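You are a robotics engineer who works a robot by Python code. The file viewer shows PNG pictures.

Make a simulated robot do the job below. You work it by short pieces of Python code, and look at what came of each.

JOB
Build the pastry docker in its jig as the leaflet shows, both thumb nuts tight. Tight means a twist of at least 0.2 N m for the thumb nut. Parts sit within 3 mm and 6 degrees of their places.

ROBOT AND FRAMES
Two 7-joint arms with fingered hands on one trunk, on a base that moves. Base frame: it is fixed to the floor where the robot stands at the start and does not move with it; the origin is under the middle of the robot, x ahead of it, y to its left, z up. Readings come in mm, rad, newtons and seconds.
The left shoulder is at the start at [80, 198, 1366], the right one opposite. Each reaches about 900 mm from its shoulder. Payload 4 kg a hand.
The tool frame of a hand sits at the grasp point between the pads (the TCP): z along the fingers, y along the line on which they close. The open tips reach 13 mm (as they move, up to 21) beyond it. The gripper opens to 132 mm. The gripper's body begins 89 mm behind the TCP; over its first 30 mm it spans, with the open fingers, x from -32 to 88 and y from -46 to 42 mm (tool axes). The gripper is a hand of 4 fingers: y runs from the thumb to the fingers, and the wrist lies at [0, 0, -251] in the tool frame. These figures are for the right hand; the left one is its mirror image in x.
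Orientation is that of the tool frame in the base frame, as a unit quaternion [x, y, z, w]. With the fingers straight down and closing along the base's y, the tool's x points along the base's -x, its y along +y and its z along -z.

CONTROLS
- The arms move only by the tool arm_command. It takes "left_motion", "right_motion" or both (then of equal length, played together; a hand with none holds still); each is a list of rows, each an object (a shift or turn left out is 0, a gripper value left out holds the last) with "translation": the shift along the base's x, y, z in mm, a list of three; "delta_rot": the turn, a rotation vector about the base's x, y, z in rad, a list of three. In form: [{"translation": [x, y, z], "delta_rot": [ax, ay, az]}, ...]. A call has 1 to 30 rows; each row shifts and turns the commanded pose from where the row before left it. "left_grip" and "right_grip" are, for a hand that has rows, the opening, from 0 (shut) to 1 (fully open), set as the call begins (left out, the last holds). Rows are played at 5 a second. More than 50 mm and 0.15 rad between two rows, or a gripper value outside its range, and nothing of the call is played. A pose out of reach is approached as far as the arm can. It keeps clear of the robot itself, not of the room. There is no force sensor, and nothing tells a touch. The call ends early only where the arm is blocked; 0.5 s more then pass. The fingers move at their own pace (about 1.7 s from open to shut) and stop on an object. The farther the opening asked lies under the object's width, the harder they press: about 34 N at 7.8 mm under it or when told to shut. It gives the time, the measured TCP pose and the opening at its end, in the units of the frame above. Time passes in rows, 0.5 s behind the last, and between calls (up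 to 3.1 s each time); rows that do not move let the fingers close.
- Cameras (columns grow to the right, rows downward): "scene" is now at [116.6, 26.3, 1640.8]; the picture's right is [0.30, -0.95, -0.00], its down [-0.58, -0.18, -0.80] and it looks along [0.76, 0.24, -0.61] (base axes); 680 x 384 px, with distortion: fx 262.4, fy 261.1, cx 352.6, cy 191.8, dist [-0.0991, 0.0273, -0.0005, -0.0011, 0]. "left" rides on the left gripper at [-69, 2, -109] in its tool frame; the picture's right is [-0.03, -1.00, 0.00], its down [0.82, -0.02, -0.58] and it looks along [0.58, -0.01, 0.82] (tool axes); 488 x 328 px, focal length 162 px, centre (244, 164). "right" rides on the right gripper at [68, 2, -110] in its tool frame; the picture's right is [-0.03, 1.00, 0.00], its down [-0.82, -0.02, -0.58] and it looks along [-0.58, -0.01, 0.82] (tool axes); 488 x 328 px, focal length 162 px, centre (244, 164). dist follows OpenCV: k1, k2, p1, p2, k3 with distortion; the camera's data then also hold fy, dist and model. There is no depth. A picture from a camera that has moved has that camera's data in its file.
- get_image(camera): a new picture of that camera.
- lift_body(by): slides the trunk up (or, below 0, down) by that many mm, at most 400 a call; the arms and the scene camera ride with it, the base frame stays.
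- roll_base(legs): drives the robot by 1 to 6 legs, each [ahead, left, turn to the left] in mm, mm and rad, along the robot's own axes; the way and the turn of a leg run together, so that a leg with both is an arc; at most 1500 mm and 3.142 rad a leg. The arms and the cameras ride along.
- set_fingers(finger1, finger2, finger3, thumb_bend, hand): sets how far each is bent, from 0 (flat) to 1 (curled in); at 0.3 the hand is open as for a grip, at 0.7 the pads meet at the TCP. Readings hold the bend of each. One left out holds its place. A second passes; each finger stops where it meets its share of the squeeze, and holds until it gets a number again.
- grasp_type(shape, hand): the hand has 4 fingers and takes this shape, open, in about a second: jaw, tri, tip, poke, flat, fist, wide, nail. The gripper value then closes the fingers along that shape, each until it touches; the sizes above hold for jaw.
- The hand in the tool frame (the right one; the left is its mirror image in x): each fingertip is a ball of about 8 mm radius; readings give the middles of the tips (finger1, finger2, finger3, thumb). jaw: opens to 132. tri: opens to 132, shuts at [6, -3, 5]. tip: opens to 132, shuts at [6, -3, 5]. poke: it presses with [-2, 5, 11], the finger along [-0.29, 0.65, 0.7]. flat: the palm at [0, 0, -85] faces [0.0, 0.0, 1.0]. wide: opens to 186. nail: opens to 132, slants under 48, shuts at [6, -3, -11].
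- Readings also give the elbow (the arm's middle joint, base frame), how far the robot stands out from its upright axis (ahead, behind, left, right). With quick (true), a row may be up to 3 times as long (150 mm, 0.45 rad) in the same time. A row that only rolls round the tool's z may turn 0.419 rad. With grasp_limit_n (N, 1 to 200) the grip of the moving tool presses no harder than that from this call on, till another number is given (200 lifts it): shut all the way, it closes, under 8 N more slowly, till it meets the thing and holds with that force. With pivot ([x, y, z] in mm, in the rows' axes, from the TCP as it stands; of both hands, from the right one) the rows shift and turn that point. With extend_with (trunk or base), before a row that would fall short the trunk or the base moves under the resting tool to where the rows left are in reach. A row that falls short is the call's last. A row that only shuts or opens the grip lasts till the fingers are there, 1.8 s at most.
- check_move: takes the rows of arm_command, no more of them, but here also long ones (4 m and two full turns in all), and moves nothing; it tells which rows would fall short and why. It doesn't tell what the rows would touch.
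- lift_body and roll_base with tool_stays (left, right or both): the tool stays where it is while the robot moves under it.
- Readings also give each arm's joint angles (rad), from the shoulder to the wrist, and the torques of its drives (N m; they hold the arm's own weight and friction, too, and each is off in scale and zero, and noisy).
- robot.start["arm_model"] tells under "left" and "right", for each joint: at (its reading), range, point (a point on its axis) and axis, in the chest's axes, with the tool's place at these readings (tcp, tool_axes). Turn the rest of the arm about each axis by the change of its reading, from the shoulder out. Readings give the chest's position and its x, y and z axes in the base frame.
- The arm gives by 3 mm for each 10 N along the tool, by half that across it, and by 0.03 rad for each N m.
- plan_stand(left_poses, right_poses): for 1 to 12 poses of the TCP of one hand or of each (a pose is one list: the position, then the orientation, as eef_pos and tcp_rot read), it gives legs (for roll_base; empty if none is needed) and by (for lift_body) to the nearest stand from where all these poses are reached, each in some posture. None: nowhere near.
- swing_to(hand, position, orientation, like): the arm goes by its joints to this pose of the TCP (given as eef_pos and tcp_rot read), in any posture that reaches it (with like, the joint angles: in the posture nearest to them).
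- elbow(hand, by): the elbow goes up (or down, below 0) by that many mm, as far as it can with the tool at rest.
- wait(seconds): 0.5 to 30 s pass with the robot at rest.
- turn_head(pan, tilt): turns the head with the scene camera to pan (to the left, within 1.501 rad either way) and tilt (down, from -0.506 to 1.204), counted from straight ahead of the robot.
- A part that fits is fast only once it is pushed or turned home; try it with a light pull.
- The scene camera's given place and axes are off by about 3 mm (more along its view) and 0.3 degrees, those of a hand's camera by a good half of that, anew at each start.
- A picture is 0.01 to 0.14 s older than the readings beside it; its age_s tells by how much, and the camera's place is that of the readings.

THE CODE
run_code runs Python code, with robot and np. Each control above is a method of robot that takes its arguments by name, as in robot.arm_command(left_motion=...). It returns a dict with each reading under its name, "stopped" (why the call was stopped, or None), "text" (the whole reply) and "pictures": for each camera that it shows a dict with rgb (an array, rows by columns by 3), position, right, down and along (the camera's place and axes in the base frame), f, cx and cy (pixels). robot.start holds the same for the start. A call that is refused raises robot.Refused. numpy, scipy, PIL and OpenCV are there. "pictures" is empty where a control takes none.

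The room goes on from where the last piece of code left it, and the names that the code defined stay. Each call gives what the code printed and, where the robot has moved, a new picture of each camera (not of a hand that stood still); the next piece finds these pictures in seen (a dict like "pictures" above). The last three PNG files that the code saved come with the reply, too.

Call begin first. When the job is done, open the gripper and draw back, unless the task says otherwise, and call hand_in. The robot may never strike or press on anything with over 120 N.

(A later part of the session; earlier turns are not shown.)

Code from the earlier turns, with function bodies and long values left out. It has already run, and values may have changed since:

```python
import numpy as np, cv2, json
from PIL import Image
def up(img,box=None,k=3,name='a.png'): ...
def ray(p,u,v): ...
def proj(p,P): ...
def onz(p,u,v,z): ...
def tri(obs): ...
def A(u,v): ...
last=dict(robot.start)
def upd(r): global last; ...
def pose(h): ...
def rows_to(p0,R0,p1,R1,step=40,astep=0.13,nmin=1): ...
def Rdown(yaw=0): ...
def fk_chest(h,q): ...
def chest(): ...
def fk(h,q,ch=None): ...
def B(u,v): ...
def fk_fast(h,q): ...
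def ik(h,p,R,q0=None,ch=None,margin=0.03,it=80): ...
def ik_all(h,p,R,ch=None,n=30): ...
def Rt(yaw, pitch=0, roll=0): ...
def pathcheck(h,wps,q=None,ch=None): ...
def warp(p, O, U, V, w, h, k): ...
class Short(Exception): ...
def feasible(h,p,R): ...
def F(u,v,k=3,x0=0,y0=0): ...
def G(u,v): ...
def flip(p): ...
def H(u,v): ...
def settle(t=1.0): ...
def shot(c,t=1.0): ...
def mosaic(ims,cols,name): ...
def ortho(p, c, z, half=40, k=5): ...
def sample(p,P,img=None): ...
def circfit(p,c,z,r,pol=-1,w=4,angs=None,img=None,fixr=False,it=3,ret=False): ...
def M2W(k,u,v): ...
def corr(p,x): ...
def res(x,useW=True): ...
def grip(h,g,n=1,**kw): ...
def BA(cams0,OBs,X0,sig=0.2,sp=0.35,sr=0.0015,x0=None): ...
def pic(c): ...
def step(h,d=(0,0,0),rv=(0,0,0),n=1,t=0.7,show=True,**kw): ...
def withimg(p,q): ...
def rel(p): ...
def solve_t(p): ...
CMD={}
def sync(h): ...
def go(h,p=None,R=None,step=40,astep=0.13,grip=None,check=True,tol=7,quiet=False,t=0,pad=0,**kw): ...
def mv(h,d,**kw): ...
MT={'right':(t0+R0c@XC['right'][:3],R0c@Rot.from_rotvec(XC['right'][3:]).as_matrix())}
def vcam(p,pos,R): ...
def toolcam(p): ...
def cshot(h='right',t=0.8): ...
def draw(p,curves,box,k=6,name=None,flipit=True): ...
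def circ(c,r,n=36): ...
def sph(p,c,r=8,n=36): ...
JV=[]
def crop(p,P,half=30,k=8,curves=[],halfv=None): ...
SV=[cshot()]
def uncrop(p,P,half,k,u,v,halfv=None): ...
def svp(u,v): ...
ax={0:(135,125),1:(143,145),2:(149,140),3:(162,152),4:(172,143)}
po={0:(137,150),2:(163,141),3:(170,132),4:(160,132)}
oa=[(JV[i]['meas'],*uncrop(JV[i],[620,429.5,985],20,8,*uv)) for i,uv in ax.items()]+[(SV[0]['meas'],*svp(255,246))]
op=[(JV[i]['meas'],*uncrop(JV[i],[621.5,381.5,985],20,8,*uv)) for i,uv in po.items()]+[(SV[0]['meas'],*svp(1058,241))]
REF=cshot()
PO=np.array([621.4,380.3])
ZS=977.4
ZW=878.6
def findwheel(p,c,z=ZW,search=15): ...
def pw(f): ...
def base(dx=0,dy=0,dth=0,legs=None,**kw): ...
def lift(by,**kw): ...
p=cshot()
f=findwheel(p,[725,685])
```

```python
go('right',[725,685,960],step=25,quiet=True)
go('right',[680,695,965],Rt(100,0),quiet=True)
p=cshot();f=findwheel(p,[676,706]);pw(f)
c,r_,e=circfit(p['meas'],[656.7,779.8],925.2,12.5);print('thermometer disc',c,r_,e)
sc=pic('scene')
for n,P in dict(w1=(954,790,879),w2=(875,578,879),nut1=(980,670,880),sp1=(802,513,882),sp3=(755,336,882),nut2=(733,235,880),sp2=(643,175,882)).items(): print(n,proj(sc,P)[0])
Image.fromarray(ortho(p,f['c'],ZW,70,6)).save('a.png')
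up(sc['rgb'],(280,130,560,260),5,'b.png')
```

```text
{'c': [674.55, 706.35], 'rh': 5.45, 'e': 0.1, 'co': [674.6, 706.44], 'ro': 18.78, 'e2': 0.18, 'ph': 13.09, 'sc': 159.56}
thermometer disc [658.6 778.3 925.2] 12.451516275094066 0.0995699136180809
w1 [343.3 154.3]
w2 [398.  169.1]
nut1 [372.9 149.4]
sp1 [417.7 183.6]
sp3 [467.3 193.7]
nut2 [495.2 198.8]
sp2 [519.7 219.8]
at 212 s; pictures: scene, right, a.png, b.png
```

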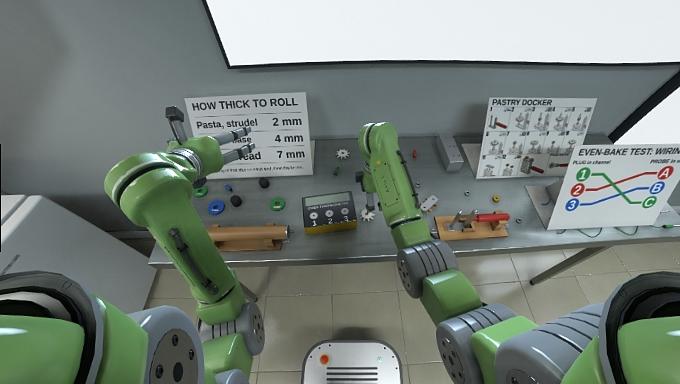

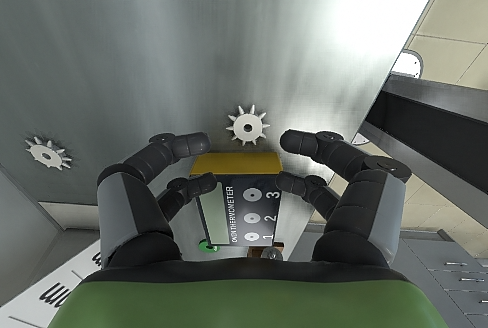

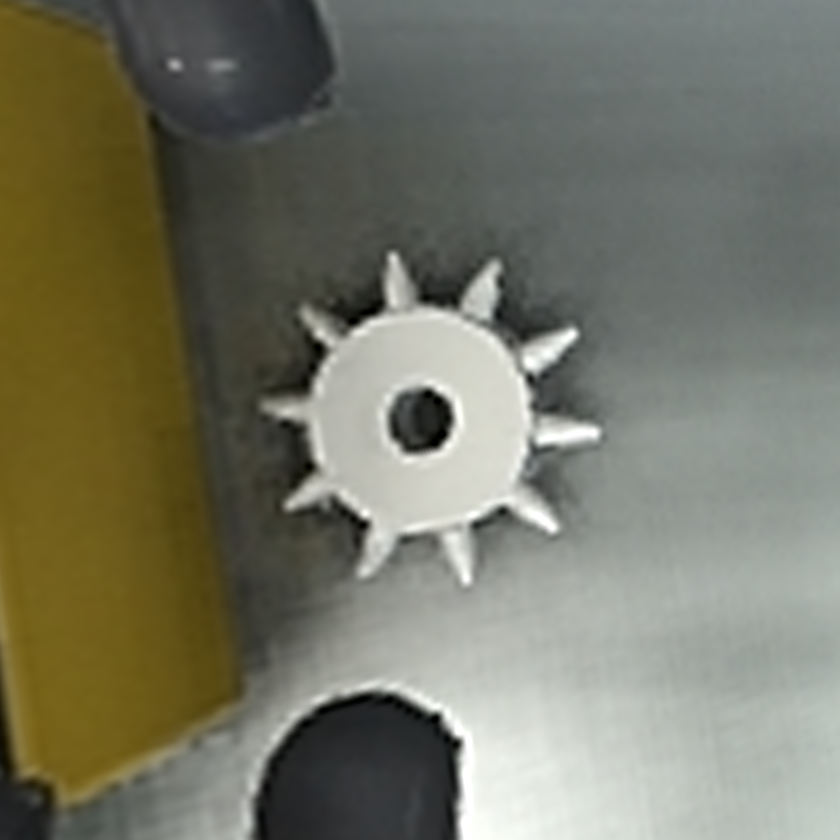

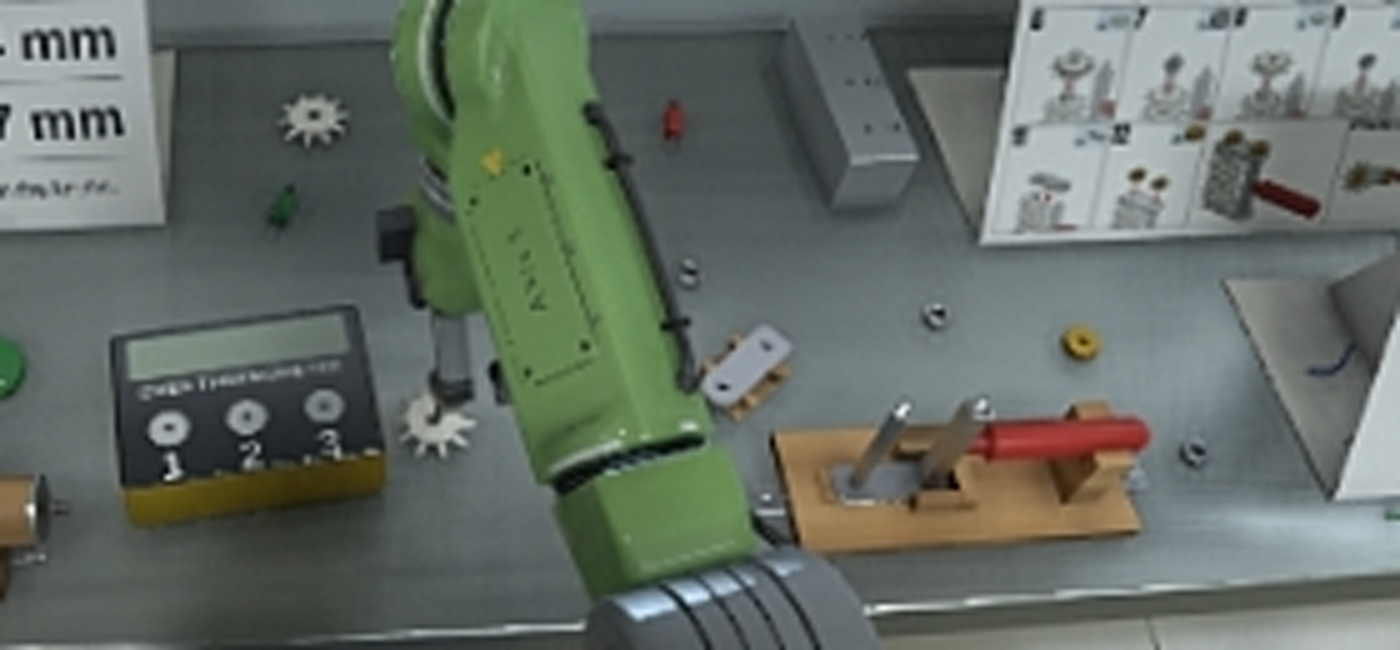

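```python
def tcp_for(c,z,R,off=(0,0)):
    v=R.apply([off[0],off[1],0]);return np.array([c[0]-v[0],c[1]-v[1],z])
def tq(h='right'): return np.array(last[h+'_joint torques'])
R=Rt(85.1,0);W=f['c']
go('right',tcp_for(W,900,R,(-18.5,0)),R,step=20,quiet=True)
p=cshot();f=findwheel(p,W,search=8);pw(f);W=f['c']
go('right',tcp_for(W,884,R,(-18.5,0)),R,step=8,quiet=True)
p=cshot();f=findwheel(p,W,search=8);pw(f);print(p['meas']['tcp']-CMD['right'][0],tq())
_=draw(p,[],(140,110,350,240),6,'a.png')
```

```text
{'c': [675.35, 707.4], 'rh': 5.51, 'e': 0.1, 'co': [675.43, 707.5], 'ro': 18.64, 'e2': 0.13, 'ph': 12.59, 'sc': 115.75}
{'c': [675.58, 706.49], 'rh': 5.52, 'e': 0.13, 'co': [675.67, 706.41], 'ro': 18.69, 'e2': 0.15, 'ph': 12.47, 'sc': 110.42}
[-1.5  0.   0. ] [ 0.1 17.2 10.   6.9 -0.1 -0.1 -0. ]
at 216 s; pictures: scene, right, a.png
```

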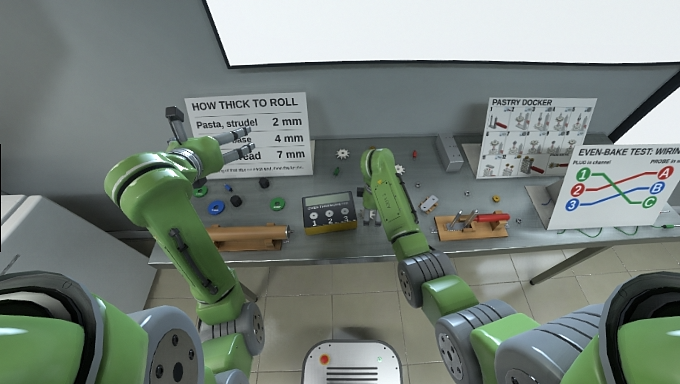

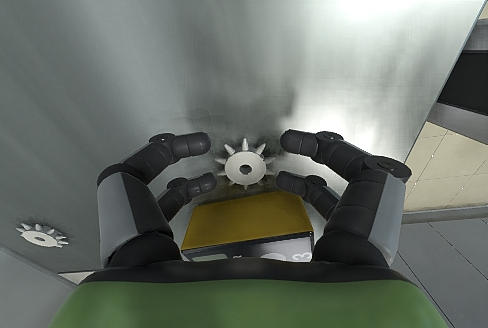

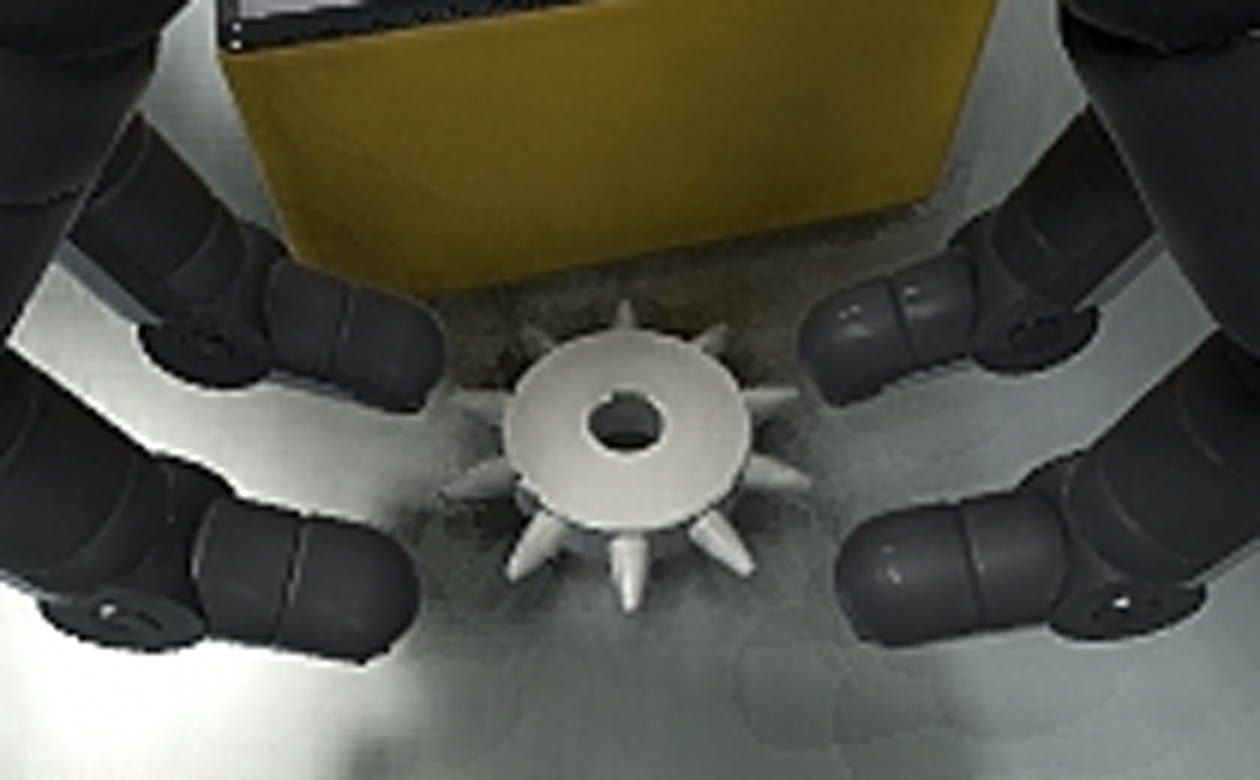

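```python
W=(W+f['c'])/2
go('right',tcp_for(W,872,R,(-18.5,0)),R,step=5,t=0.5);print(tq())
go('right',tcp_for(W,868,R,(-18.5,0)),R,step=3,t=0.5);print(tq())
p1=cshot(t=0)
grip('right',0.0,grasp_limit_n=5);settle(1);print(last['right_grip_width'],last['right_fingertips'],tq())
p2=cshot(t=0)
mv('right',[0,0,16],step=8,t=0.7);print(last['right_fingertips'])
p3=cshot(t=0)
mosaic([draw(p,[],(160,120,330,230),4) for p in(p1,p2,p3)],2,'a.png')
```

```text
right cmd [673.9 688.5 872. ] err [-0.4  1.6  0.2] rot [-0.003, -0.006, 0.002] w 48.5 tipz [-10.5, -11.1, -11.0, -11.6]
[ 0.1 16.8 10.   6.9 -0.2 -0.1 -0. ]
right cmd [673.9 688.5 868. ] err [-2.   0.7  1.6] rot [-0.003, -0.006, 0.002] w 48.5 tipz [-10.5, -11.1, -11.0, -11.6]
[ 0.1 17.1  9.9  6.8 -0.1 -0.1 -0. ]
w 13.4 [[18.0, 3.2, -11.9], [-17.6, 25.2, -10.7], [-17.9, -26.0, -11.0], [17.6, -7.8, -10.6]] [0.76, 0.65, 0.63, 0.61]
13.4 [[18.0, 3.2, -11.9], [-17.6, 25.2, -10.7], [-17.9, -26.0, -11.0], [17.6, -7.8, -10.6]] [ 0.1 16.9  9.7  6.6 -0.2 -0.1 -0. ]
right cmd [673.9 688.5 884. ] err [-1.   1.  -0.6] rot [-0.006, -0.005, -0.001] w 13.4 tipz [-11.9, -10.7, -11.0, -10.6]
[[18.0, 3.2, -11.9], [-17.6, 25.2, -10.7], [-17.9, -26.0, -11.0], [17.6, -7.8, -10.6]]
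at 229 s; pictures: scene, right, a.png
```

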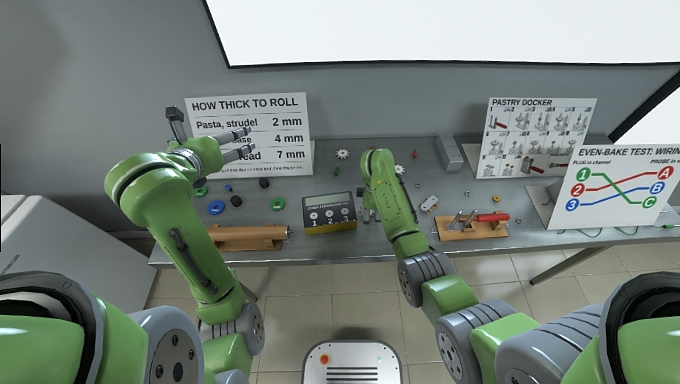

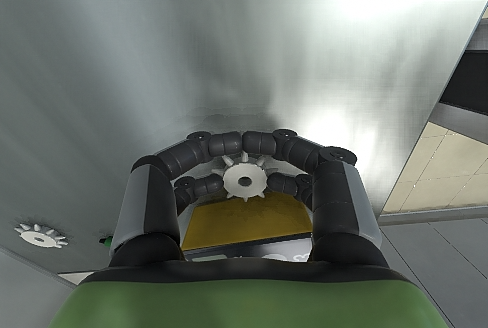

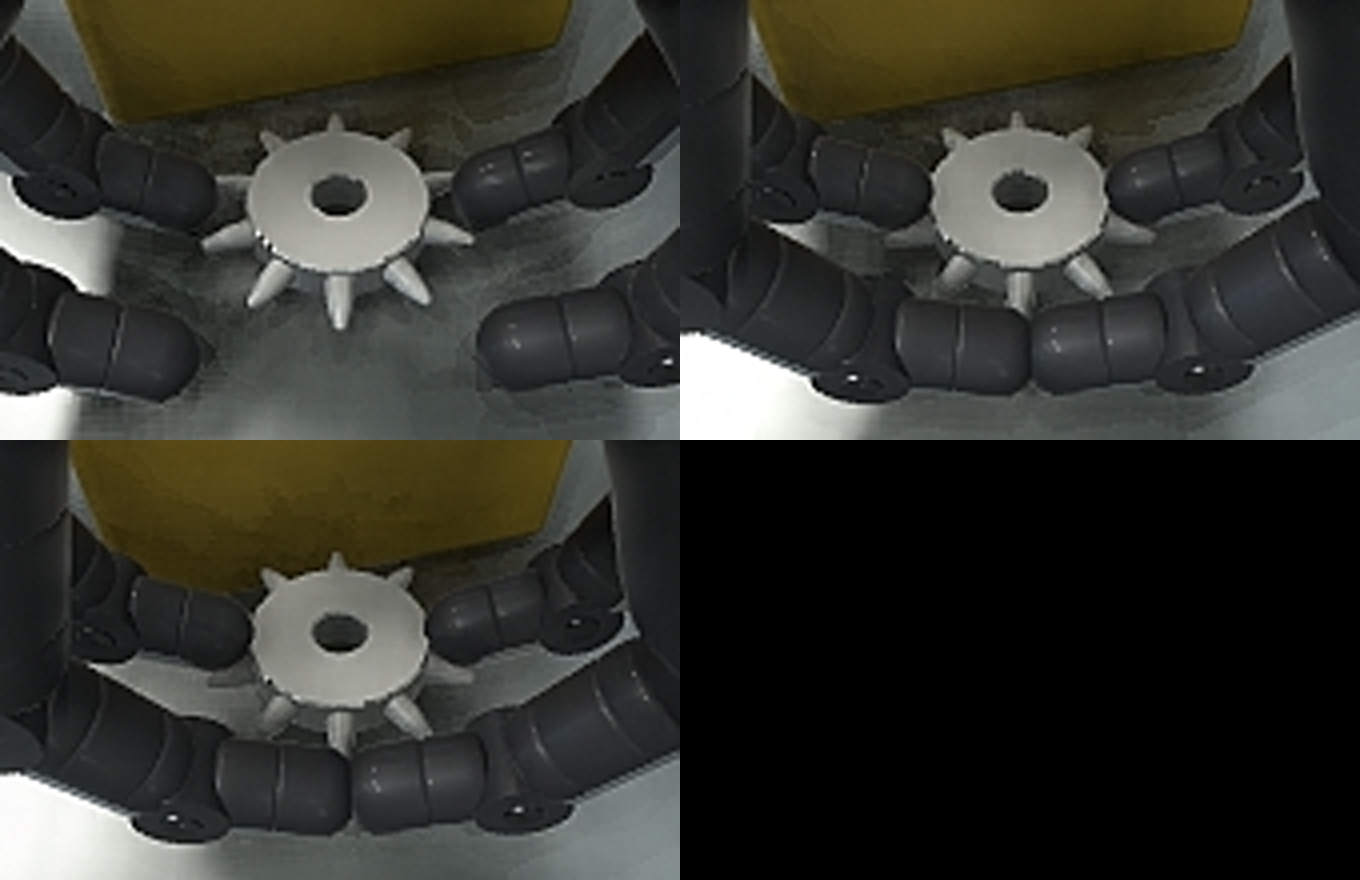

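```python
R=Rt(90,0)
go('right',tcp_for([700,640],884,R,(-18.5,0)),R,step=15,quiet=True)
go('right',tcp_for([700,640],868.5,R,(-18.5,0)),R,step=5,t=0.5);print(tq())
grip('right',0.365);settle(0.7);print(last['right_fingertips'])
mv('right',[0,0,20],step=8,quiet=True)
def pick_wheel(W,psi0,z0=890):
    R=CMD['right'][1]
    go('right',tcp_for(W,z0,R),R,step=15,quiet=True)
    p=cshot();f=findwheel(p,W,search=10);pw(f)
    assert f['sc']>40 and abs(f['ro']-18.6)<0.8
    psi=f['ph']+36*np.round((psi0-f['ph'])/36);R=Rt(psi,0);W=(f['c']+f['co'])/2
    go('right',tcp_for(W,882,R),R,step=8,astep=0.1,quiet=True)
    p=cshot();f=findwheel(p,W,search=6);pw(f);W2=(f['c']+f['co'])/2
    assert np.linalg.norm(W2-W)<3
    t0=tq()
    go('right',tcp_for((W+2*W2)/3,871,R),R,step=5,t=0.5);print(tq()-t0)
    assert tq()[1]-t0[1]>-1.5
    go('right',tcp_for((W+2*W2)/3,868,R),R,step=3,t=0.5);print(tq()-t0)
    p1=cshot(t=0)
    grip('right',0.0,grasp_limit_n=5);settle(1);print(last['right_grip_width'],last['right_fingertips'],tq()-t0)
    p2=cshot(t=0)
    mv('right',[0,0,24],step=8,t=0.7);print(last['right_fingertips'])
    p3=cshot(t=0)
    mosaic([draw(p,[],(160,110,330,220),4) for p in(p1,p2,p3)],2,'a.png')
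    return p1,p2,p3
PP=pick_wheel([700,640],90)
for p in PP: 
    pw(findwheel(p,p['cmd'][0][:2],z=p['cmd'][0][2]+10.6,search=5));print(p['cmd'][0])
```

```text
right cmd [700.  621.5 868.5] err [-1.2  1.4  1.6] rot [-0.0, -0.006, -0.004] w 13.2 tipz [-11.9, -10.7, -11.0, -10.6]
[ 0.1 17.6  9.7  6.6 -0.2 -0.  -0. ]
w 48.6 [[17.9, 31.1, -10.1], [-18.2, 32.0, -11.2], [-18.5, -31.9, -10.5], [18.4, -32.6, -10.3]] [0.59, 0.59, 0.59, 0.41]
[[17.3, 32.0, -10.0], [-18.2, 32.0, -11.2], [-18.5, -31.9, -10.5], [18.4, -32.6, -10.3]]
{'c': [700.11, 639.27], 'rh': 5.49, 'e': 0.17, 'co': [700.21, 639.32], 'ro': 18.57, 'e2': 0.18, 'ph': 17.74, 'sc': 122.67}
{'c': [700.25, 640.13], 'rh': 5.5, 'e': 0.1, 'co': [700.25, 640.25], 'ro': 18.47, 'e2': 0.16, 'ph': 17.28, 'sc': 146.05}
right cmd [700.2 639.9 871. ] err [-1.3  0.8  1.4] rot [-0.0, -0.006, -0.001] w 48.7 tipz [-10.0, -11.2, -10.5, -10.3]
[ 0.3 -0.4  0.1  0.1 -0.   0.1 -0. ]
right cmd [700.2 639.9 868. ] err [-1.7  0.2  0.9] rot [-0.0, -0.006, -0.001] w 48.7 tipz [-10.0, -11.2, -10.5, -10.3]
[-0.  -0.2 -0.  -0.   0.   0.   0. ]
w 27.5 [[18.4, 19.9, -10.6], [-18.4, 21.6, -10.9], [-18.2, -20.9, -11.3], [18.7, -23.9, -11.0]] [0.68, 0.68, 0.67, 0.49]
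27.2 [[18.4, 19.9, -10.6], [-18.4, 21.6, -10.9], [-18.2, -20.9, -11.3], [17.6, -22.9, -11.2]] [ 0.  -0.6 -0.5 -0.4  0.   0.  -0. ]
right cmd [700.2 639.9 892. ] err [-1.7  1.1  1.1] rot [-0.0, -0.006, -0.001] w 27.2 tipz [-10.6, -10.9, -11.3, -11.2]
[[18.4, 19.9, -10.6], [-18.4, 21.6, -10.9], [-18.2, -20.9, -11.3], [17.6, -22.9, -11.2]]
{'c': [701.27, 640.5], 'rh': 5.55, 'e': 0.1, 'co': [701.24, 640.38], 'ro': 18.64, 'e2': 0.14, 'ph': 17.29, 'sc': 132.43}
[700.2 639.9 868. ]
{'c': [700.91, 640.64], 'rh': 5.6, 'e': 0.11, 'co': [700.97, 640.49], 'ro': 18.47, 'e2': 0.19, 'ph': -16.59, 'sc': 124.1}
[700.2 639.9 868. ]
{'c': [700.86, 640.61], 'rh': 5.59, 'e': 0.11, 'co': [700.95, 640.56], 'ro': 18.41, 'e2': 0.15, 'ph': -17.51, 'sc': 108.9}
[700.2 639.9 892. ]
at 247 s; pictures: scene, right, a.png
```

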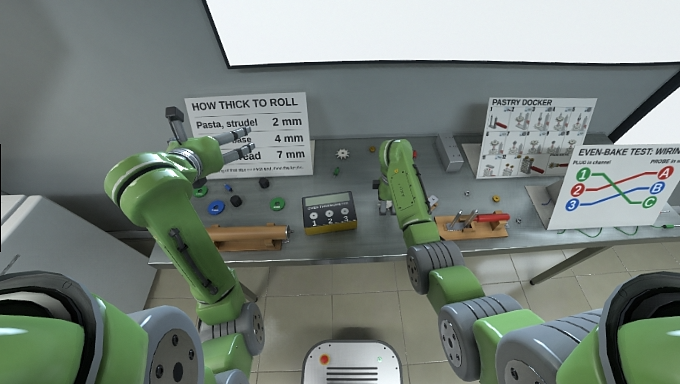

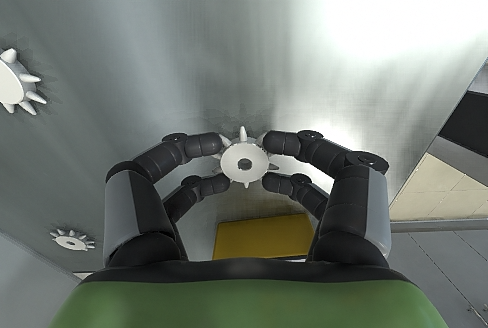

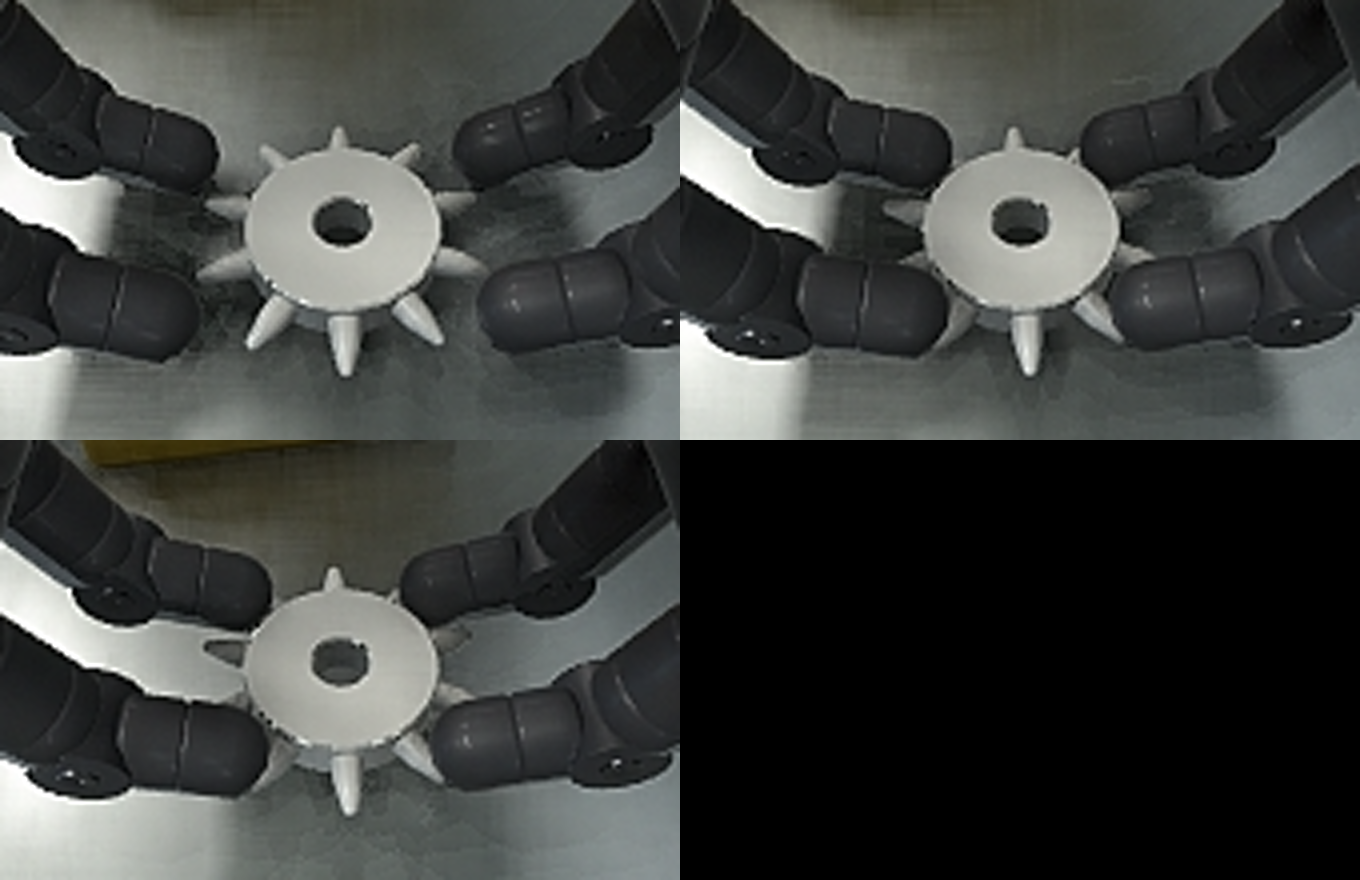

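```python
RJ=Rt(92.7,0)
mv('right',[0,0,120],step=25,quiet=True)
go('right',[619,430,1030],RJ,step=30)
H1=cshot()
go('right',[619,430,996],RJ,step=10)
H2=cshot()
for p in(H1,H2): 
    pw(findwheel(p,p['cmd'][0][:2],z=p['cmd'][0][2]+10.6,search=5));print(p['cmd'][0],p['meas']['position']-p['position'])
mosaic([ortho(p,(620,405),ZS,45,8) for p in (H1,H2)],2,'a.png')
```

```text
right cmd [ 619.  430. 1030.] err [ 0.  -0.4 -1.3] rot [0.004, -0.004, 0.001] w 27.3 tipz [-10.6, -10.2, -11.3, -11.2]
right cmd [619. 430. 996.] err [-0.5  0.5  0.2] rot [-0.001, -0.004, 0.001] w 26.8 tipz [-10.7, -10.2, -11.3, -11.2]
{'c': [620.04, 430.31], 'rh': 5.45, 'e': 0.1, 'co': [620.04, 430.71], 'ro': 18.35, 'e2': 0.12, 'ph': -13.73, 'sc': 122.48}
[ 619.  430. 1030.] [-1.3 -1.2 -0.8]
{'c': [620.19, 430.38], 'rh': 5.5, 'e': 0.09, 'co': [620.16, 430.69], 'ro': 18.39, 'e2': 0.15, 'ph': -13.03, 'sc': 124.0}
[619. 430. 996.] [-2.4 -0.6  1.3]
at 253 s; pictures: scene, right, a.png
```

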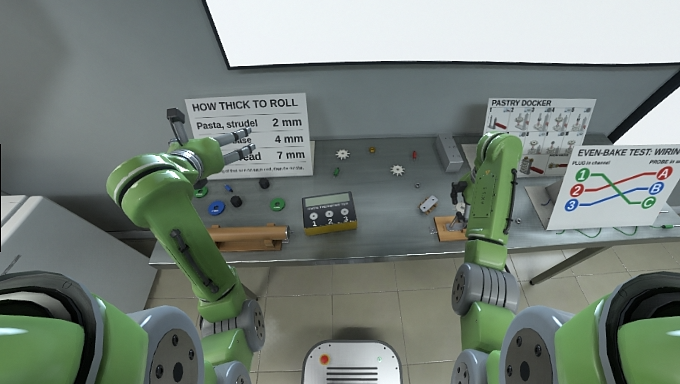

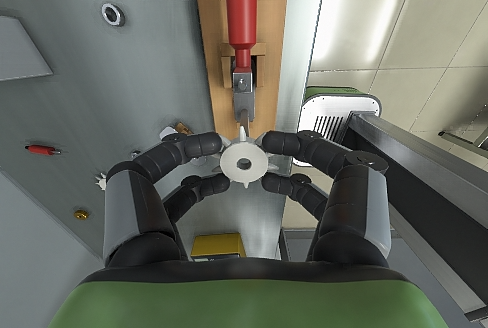

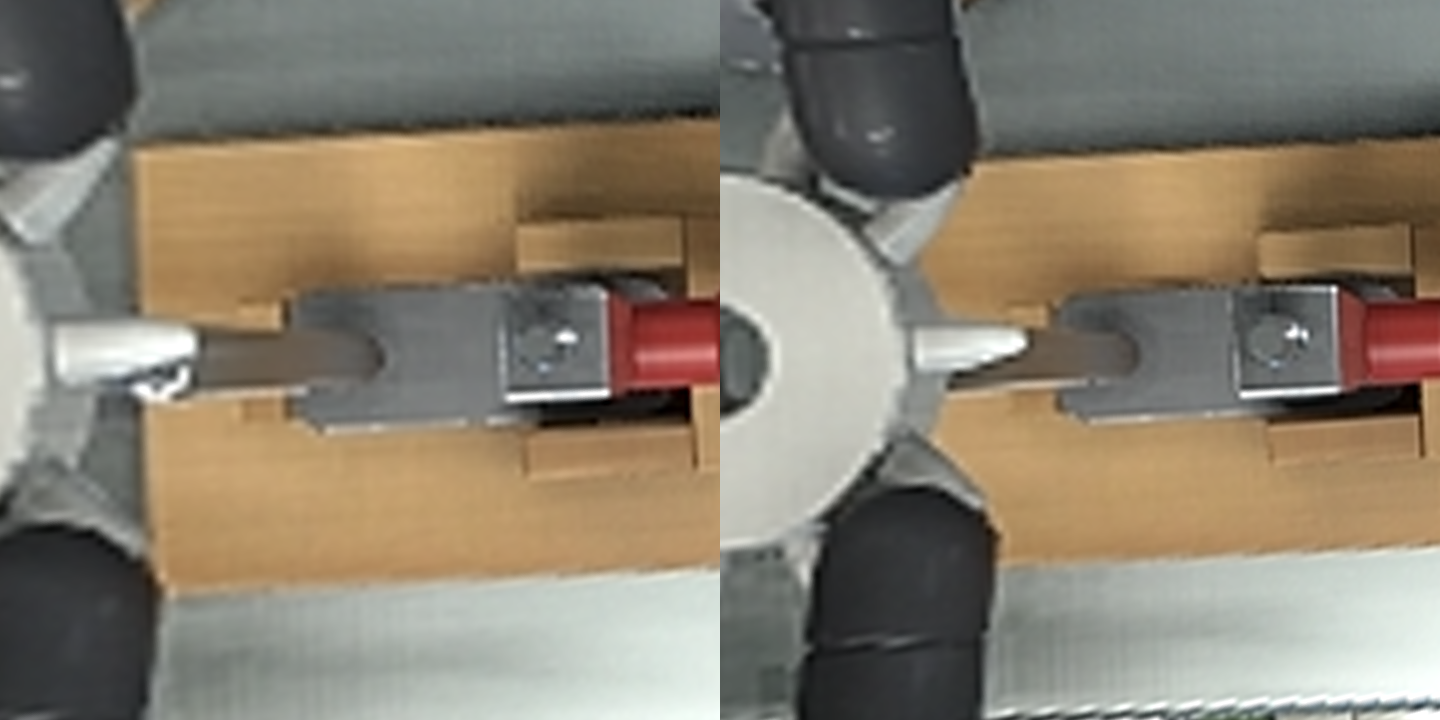

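```python
TH=np.radians(2.7)
EU=np.array([np.cos(TH),np.sin(TH),0]);EV=np.array([-np.sin(TH),np.cos(TH),0])
def findpost(p,c0=None,search=4,z=None):
    z=ZS if z is None else z
    c0=np.r_[PO if c0 is None else c0[:2],z]
    s=np.arange(-12-search,12+search+.01,0.1)
    g=sample(p,c0+s[:,None,None]*EU+s[None,:,None]*EV)
    from scipy.ndimage import gaussian_filter,uniform_filter1d
    ru=-gaussian_filter(g,(5,1),order=(2,0));rv=-gaussian_filter(g,(1,5),order=(0,2))
    ru=np.sign(ru)*np.sqrt(np.abs(ru));rv=np.sign(rv)*np.sqrt(np.abs(rv))
    ru=uniform_filter1d(ru,110,axis=1);rv=uniform_filter1d(rv,110,axis=0)
    best=None;n=len(s);m=n//2;S=int(search*10)
    for hw in range(62,71):
        sl=lambda o:slice(m-S+o,m+S+1+o)
        sc=ru[sl(hw),sl(0)]+ru[sl(-hw),sl(0)]+rv[sl(0),sl(hw)]+rv[sl(0),sl(-hw)]
        i,j=np.unravel_index(sc.argmax(),sc.shape)
        if best is None or sc.max()>best[0]:best=(sc.max(),i,j,hw)
    _,i,j,hw=best
    return c0+s[m-S+i]*EU+s[m-S+j]*EV,hw/10,round(float(best[0]),2)
def sq(c,hw):
    t=np.linspace(-hw,hw,8)[:,None];return np.vstack([c+hw*EU+t*EV,c-hw*EU+t*EV,c+hw*EV+t*EU,c-hw*EV+t*EU])
ims=[]
for p in(JV[0],REF,JV[1],H1,H2):
    m=p['meas'];c,hw,sc=findpost(m);print(c,hw,sc)
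    ims.append(crop(m,c+EV*25,45,6,[sq(c,hw),circ(c+EV*50,5,24),circ(c+EV*50+[0,0,14],2.3,12),circ(c+EV*50-[0,0,88],5,16)],halfv=55)[0][:,130:410])
mosaic(ims,5,'a.png')
```

```text
[621.4 380.6 977.4] 6.4 4.01
[620.7 379.8 977.4] 6.3 3.93
[621.1 379.  977.4] 6.4 1.82
[621.5 379.5 977.4] 6.4 3.9
[620.7 378.8 977.4] 6.5 4.14
at 253 s; pictures: a.png
```

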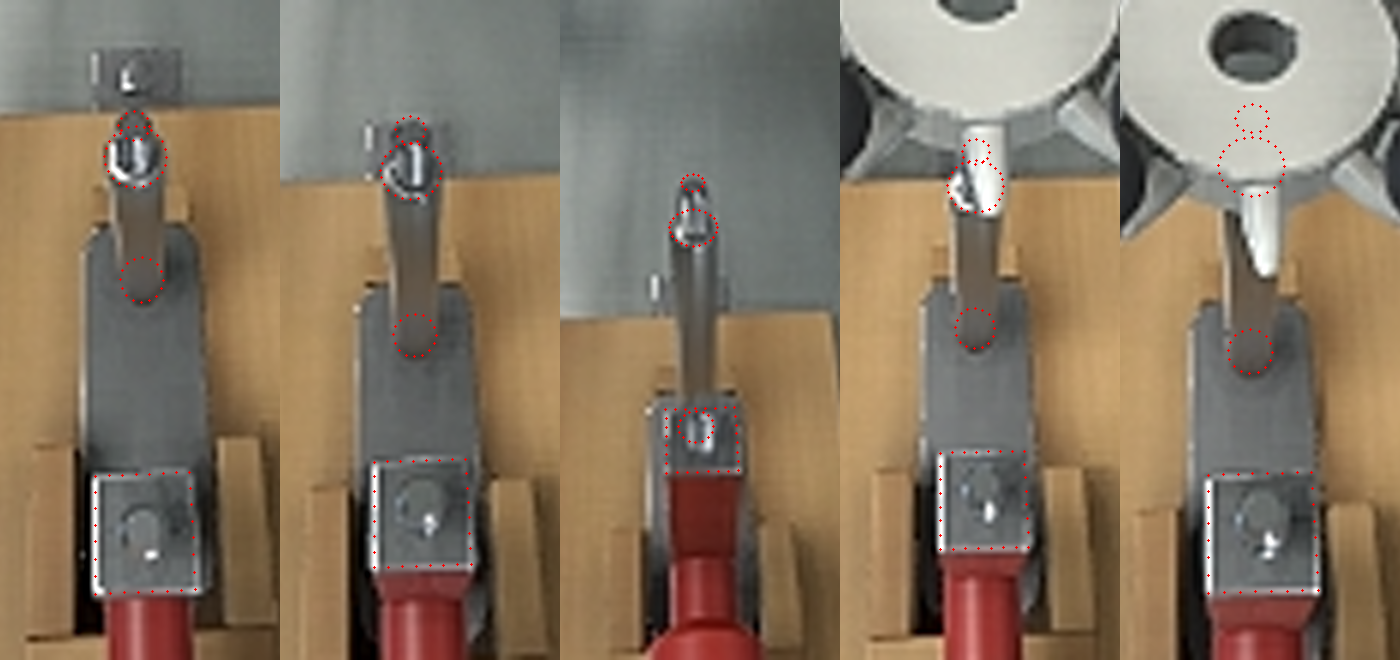

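```python
def t2w(p,Pt):
    t,Rc=MT[p['hand']];m=p['meas'];Rm=np.array([m['right'],m['down'],m['along']]).T
    return m['position']+Rm@(Rc.T@(np.array(Pt)-t))
def wheel_tool(p,zt=-10.6):
    tc=toolcam(p);ch,rh,e=circfit(tc,[0,0],zt,5.5,pol=1,w=2.5);co,ro,e2=circfit(tc,ch,zt,18.5,pol=-1,w=1.4)
    return (ch+co)/2,rh,ro
def align(Pt,target='axle',z=None,tol=0.35,n=5,gain=1.0,fn=None,zpost=None):
    if z is not None: go('right',np.r_[CMD['right'][0][:2],z],step=6,quiet=True)
    for i in range(n):
        p=cshot()
        if fn is not None: Pt=fn(p)
        c,hw,sc=findpost(p['meas'],z=zpost);tgt=c+(EV*50 if target=='axle' else 0)
        hw_=t2w(p,Pt);d=(tgt-hw_)[:2]
        print('cmd',CMD['right'][0],'post',c[:2],hw,sc,'part z',round(hw_[2],1),'delta',np.round(d,2).tolist(),'tq',tq()[1:4])
        if sc<2.0 or np.linalg.norm(d)>5: raise Short('bad view')
        if np.linalg.norm(d)<tol or i==n-1:break
        mv('right',np.r_[gain*d,0],quiet=True)
    return p,d
print(wheel_tool(H2))
WT=wheel_tool(H2)[0]
p,d=align(WT,z=992)
p,d=align(WT,z=979)
print(wheel_tool(p))
_=draw(p,[],(195,60,295,200),7,'a.png')
```

```text
(array([ -0.5,  -1.2, -10.6]), np.float64(5.508347663981365), np.float64(18.415387627038747))
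cmd [619. 430. 992.] post [621.6 379.1] 6.3 3.63 part z 1002.7 delta [-0.16, -1.67] tq [13.8 10.8  6.7]
cmd [618.8 428.3 992. ] post [622.6 381.1] 6.3 3.75 part z 1003.5 delta [0.7, -0.23] tq [13.6 10.8  6.7]
cmd [619.5 428.1 992. ] post [621.5 380.6] 6.6 3.75 part z 1003.4 delta [-0.35, 0.08] tq [13.9 10.7  6.7]
cmd [619.2 428.2 992. ] post [621.5 380.6] 6.6 3.6 part z 1003.5 delta [-0.36, 0.08] tq [13.8 10.8  6.7]
cmd [618.8 428.3 992. ] post [622.3 379.8] 6.4 3.72 part z 1004.5 delta [0.69, 0.21] tq [13.7 10.8  6.8]
cmd [618.8 428.3 979. ] post [620.9 380.2] 6.5 3.22 part z 992.3 delta [1.25, -0.13] tq [13.7 10.7  6.7]
cmd [620.1 428.1 979. ] post [620.9 379.9] 6.5 3.24 part z 991.9 delta [-0.14, 0.17] tq [13.8 10.7  6.6]
(array([ -0.4,  -1.1, -10.6]), np.float64(5.593029613419063), np.float64(18.455106495597228))
at 263 s; pictures: scene, right, a.png
```

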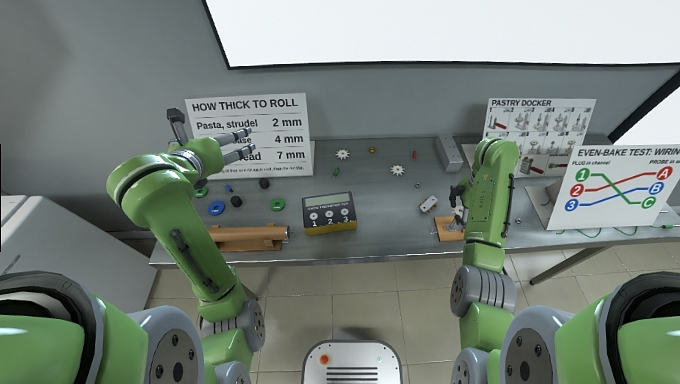

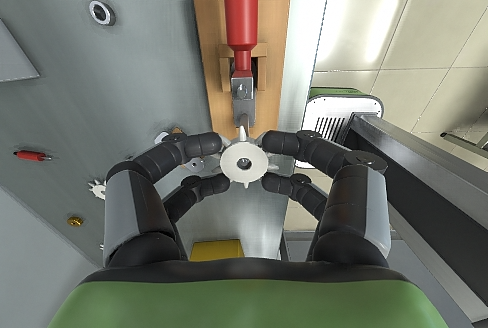

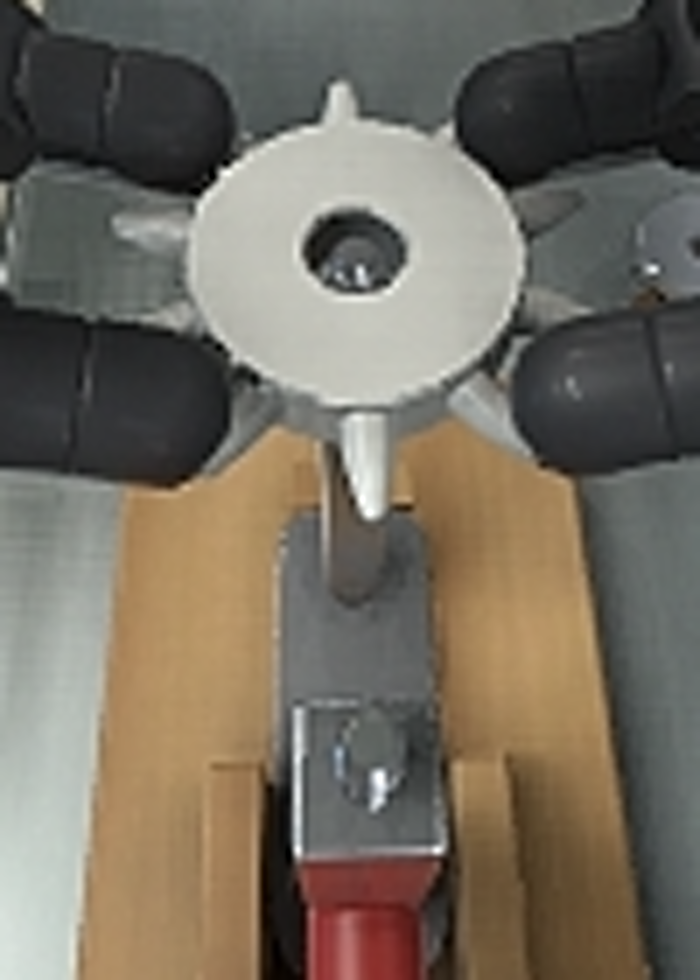

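```python
def wrench(dt,h='right'):
    # force on the tool (N) from a change of the drive torques, least squares on joints 1-4
    c,C=chest();pp,RR,pts,ax=fk_fast(h,np.array(last[h+'_joint angles']))
    Jv=C@np.cross(ax,pp-pts).T/1000
    w=1/np.array([0.15,0.35,0.2,0.15,0.05,0.05,0.05])
    return -np.linalg.lstsq(Jv.T*w[:,None],dt*w,rcond=None)[0]
def descend(zs,lim=4.0,t0=None,step=4):
    t0=tq() if t0 is None else t0
    for z in zs:
        go('right',np.r_[CMD['right'][0][:2],z],step=step,t=0.5,quiet=True)
        F_=wrench(tq()-t0);print('z',z,'meas',pose('right')[0],'F',F_,'dtq',np.round(tq()-t0,2).tolist(),'tipz',[a[2] for a in last['right_fingertips']])
        if F_[2]>lim: print('contact');return False
    return True
ok=descend([976,974,972,970,968,965,961])
p=cshot(t=0);print(wheel_tool(p))
_=draw(p,[],(195,60,295,200),7,'a.png')
```

```text
z 976 meas [618.2 429.5 976.4] F [-0.1 -0.1  0.2] dtq [-0.1, -0.14, -0.12, 0.05, 0.01, 0.0, 0.0] tipz [-10.7, -10.2, -11.3, -11.2]
z 974 meas [618.7 428.4 975.4] F [-0.4 -0.4 -0. ] dtq [-0.31, -0.01, 0.0, 0.14, 0.11, 0.06, 0.0] tipz [-10.7, -10.2, -11.3, -11.2]
z 972 meas [618.4 429.1 972.7] F [-0.2 -0.  -0.1] dtq [-0.11, 0.0, 0.07, 0.14, 0.01, -0.01, 0.0] tipz [-11.9, -10.2, -11.3, -11.2]
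z 970 meas [617.5 427.7 969.1] F [-0.  -0.  -0.2] dtq [-0.02, -0.27, 0.1, 0.18, 0.01, -0.01, 0.0] tipz [-11.9, -10.2, -11.3, -11.2]
z 968 meas [617.9 428.2 967.6] F [ 0.3  0.1 -0.2] dtq [0.03, -0.29, -0.03, 0.11, -0.05, -0.01, 0.0] tipz [-11.9, -10.2, -11.3, -11.2]
z 965 meas [617.5 429.3 966.5] F [ 0.1 -0.7  0. ] dtq [-0.32, -0.39, -0.04, -0.04, 0.16, 0.15, -0.01] tipz [-11.3, -10.2, -11.3, -11.2]
z 961 meas [616.  429.2 962.9] F [-0.3 -0.1  0.1] dtq [-0.03, 0.01, -0.08, 0.12, 0.05, -0.01, 0.0] tipz [-11.3, -10.2, -11.3, -11.2]
(array([ -0.6,  -1.2, -10.6]), np.float64(6.165221842506262), np.float64(18.477210757647843))
at 270 s; pictures: scene, right, a.png
```

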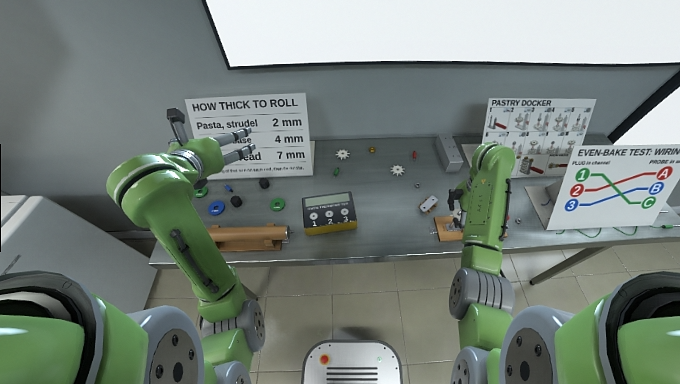

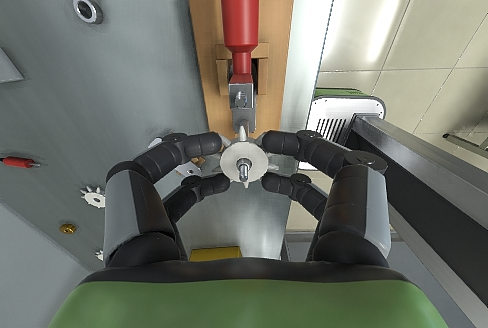

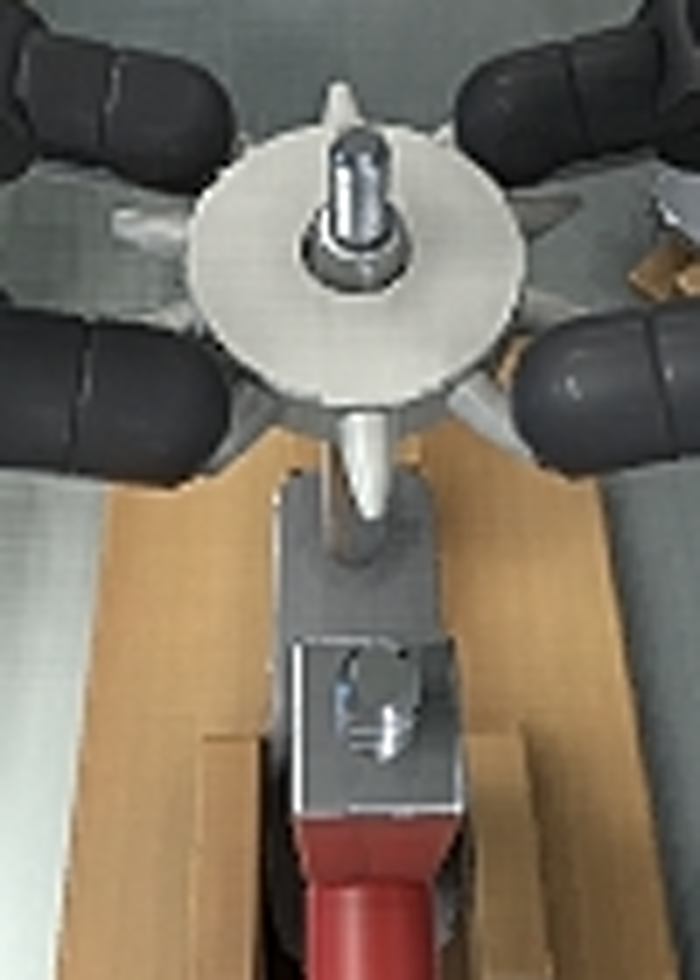

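```python
ok=descend([953,945,937,929,922,916],lim=3)
p1=cshot(t=0)
grip('right',0.365);settle(0.7)
p2=cshot(t=0)
go('right',np.r_[CMD['right'][0][:2],1020],step=12)
p3=cshot()
mosaic([draw(p,[],(175,30,315,230),3.5) for p in(p1,p2,p3)],3,'a.png')
```

```text
z 953 meas [619.8 428.8 953.3] F [ 0.2  0.1 -0.3] dtq [-0.04, -0.21, 0.16, 0.09, -0.04, 0.0, 0.0] tipz [-11.3, -10.2, -11.3, -11.2]
z 945 meas [618.7 429.9 945.1] F [ 0.6  0.1 -0.1] dtq [0.03, -0.23, -0.11, -0.1, -0.08, 0.03, -0.01] tipz [-11.3, -10.2, -11.3, -11.2]
z 937 meas [619.5 428.6 937.6] F [ 0.1  0.  -0. ] dtq [-0.05, -0.09, -0.09, 0.06, -0.03, 0.0, -0.02] tipz [-11.3, -10.2, -11.3, -11.2]
z 929 meas [619.4 428.7 929.9] F [0.  0.  0.2] dtq [-0.08, 0.08, -0.19, -0.02, -0.03, 0.0, 0.01] tipz [-11.3, -10.2, -11.3, -11.2]
z 922 meas [618.4 429.1 922.5] F [0.  0.  0.2] dtq [-0.02, 0.0, -0.18, 0.0, -0.02, 0.0, 0.0] tipz [-11.3, -10.2, -11.3, -11.2]
z 916 meas [618.5 428.8 916.9] F [-0.2 -1.1  0.6] dtq [-0.46, -0.59, -0.52, 0.0, 0.29, 0.2, -0.01] tipz [-11.3, -10.2, -11.3, -11.2]
w 48.3 [[17.8, 32.0, -11.3], [-17.9, 32.1, -11.0], [-17.7, -31.6, -11.1], [18.1, -32.4, -10.5]] [0.59, 0.59, 0.59, 0.4]
right cmd [ 620.1  428.1 1020. ] err [-0.7  0.9  1.3] rot [-0.001, -0.004, 0.001] w 48.3 tipz [-11.3, -11.0, -11.1, -10.8]
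at 282 s; pictures: scene, right, a.png
```

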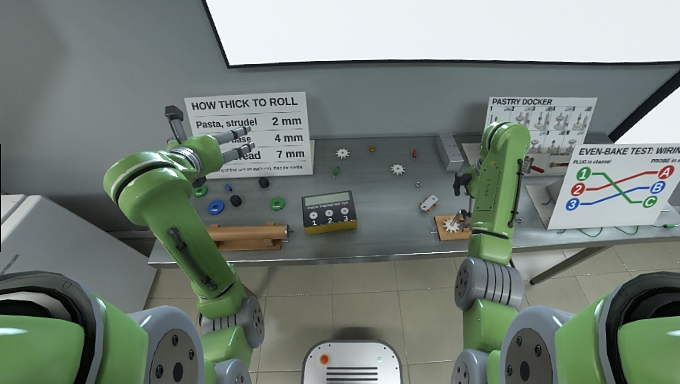

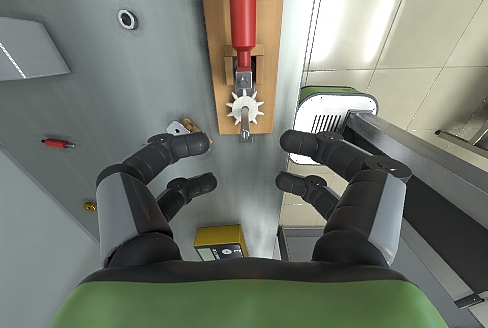

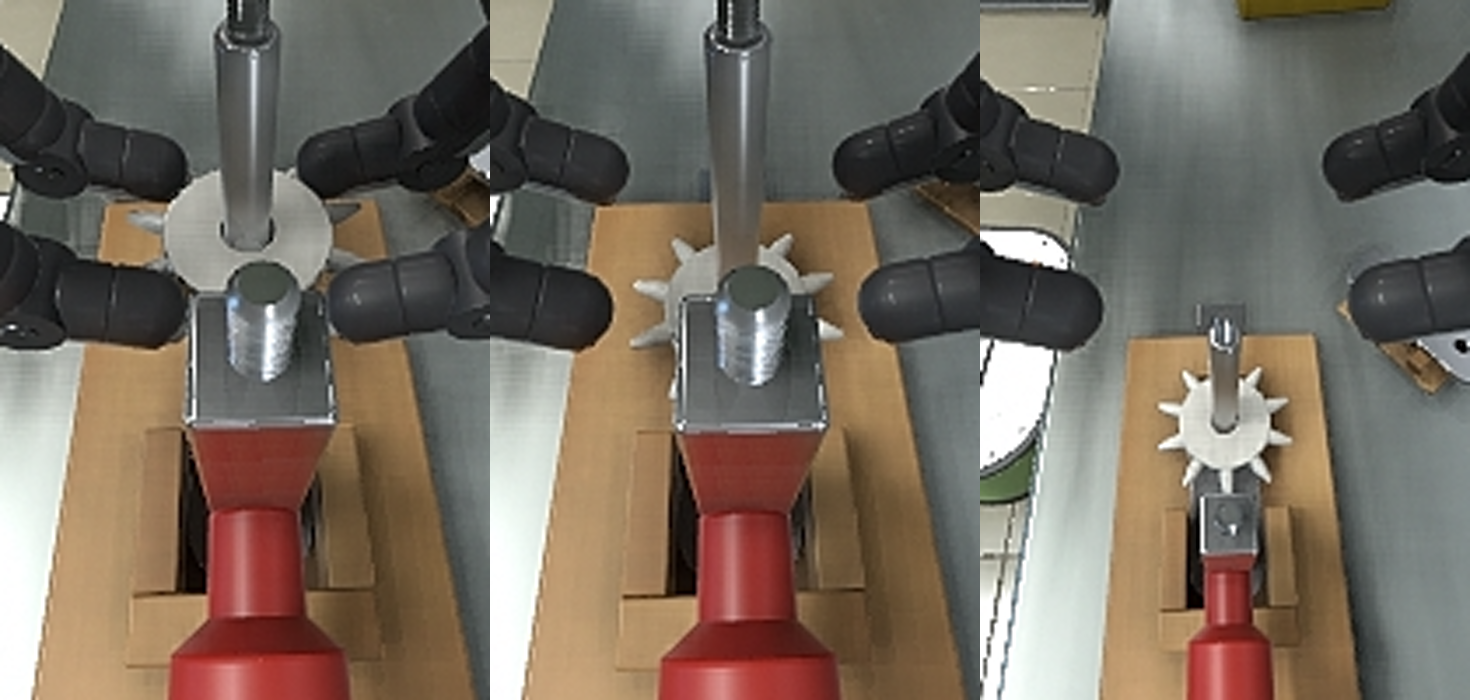

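```python
def stackz(p,z0):
    m=p['meas'];c,hw,sc=findpost(m);a=c+EV*50
    angs=np.r_[np.arange(-90-125,-90+125,6)]
    co,ro,e=circfit(m,a,z0,18.5,pol=-1,w=2.5,angs=angs)
    h=m['position'][2]-z0
    return co[:2]-a[:2],round(ro,2),'z by size',round(m['position'][2]-h*18.5/ro,1),'z by place',round(m['position'][2]-h*np.linalg.norm(a[:2]-m['position'][:2])/np.linalg.norm(co[:2]-m['position'][:2]),1)
print(stackz(p3,897))
def heading(): return np.arctan2(last['chest axes'][0][1],last['chest axes'][0][0])
def goto_base(x,y,th=0.0,**kw):
    bx,by,_=last['robot x, y, heading'];h0=heading()
    d=np.array([x-bx,y-by]);c,s_=np.cos(h0),np.sin(h0)
    legs=[[float(c*d[0]+s_*d[1]),float(-s_*d[0]+c*d[1]),0.0]]
    if abs(th-h0)>0.03: legs.append([0,0,float(th-h0)])
    return base(legs=legs,**kw)
goto_base(190,700)
go('right',[802,513,1020],Rt(90,0),quiet=True)
go('right',[802,531,915],step=25,quiet=True)
a=cshot()
go('right',[802,480,900],step=25,quiet=True)
b=cshot()
mosaic([crop(p,[802,513,880],22,12)[0] for p in(a,b)]+[ortho(p,[802,513],882.5,22,12) for p in(a,b)],2,'a.png')
```

```text
(array([ 0.3, -1.3]), np.float64(18.67), 'z by size', np.float64(899.2), 'z by place', np.float64(892.5))
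base [193.2, 695.2, -0.002] chest [189.8, 698.6, 1396.7] R [ 691.5  370.3 1020.7] L [ 695.8  991.3 1264.3] [581.0, 275.0, 383.0, 420.0]
at 292 s; pictures: scene, right, left, a.png
```

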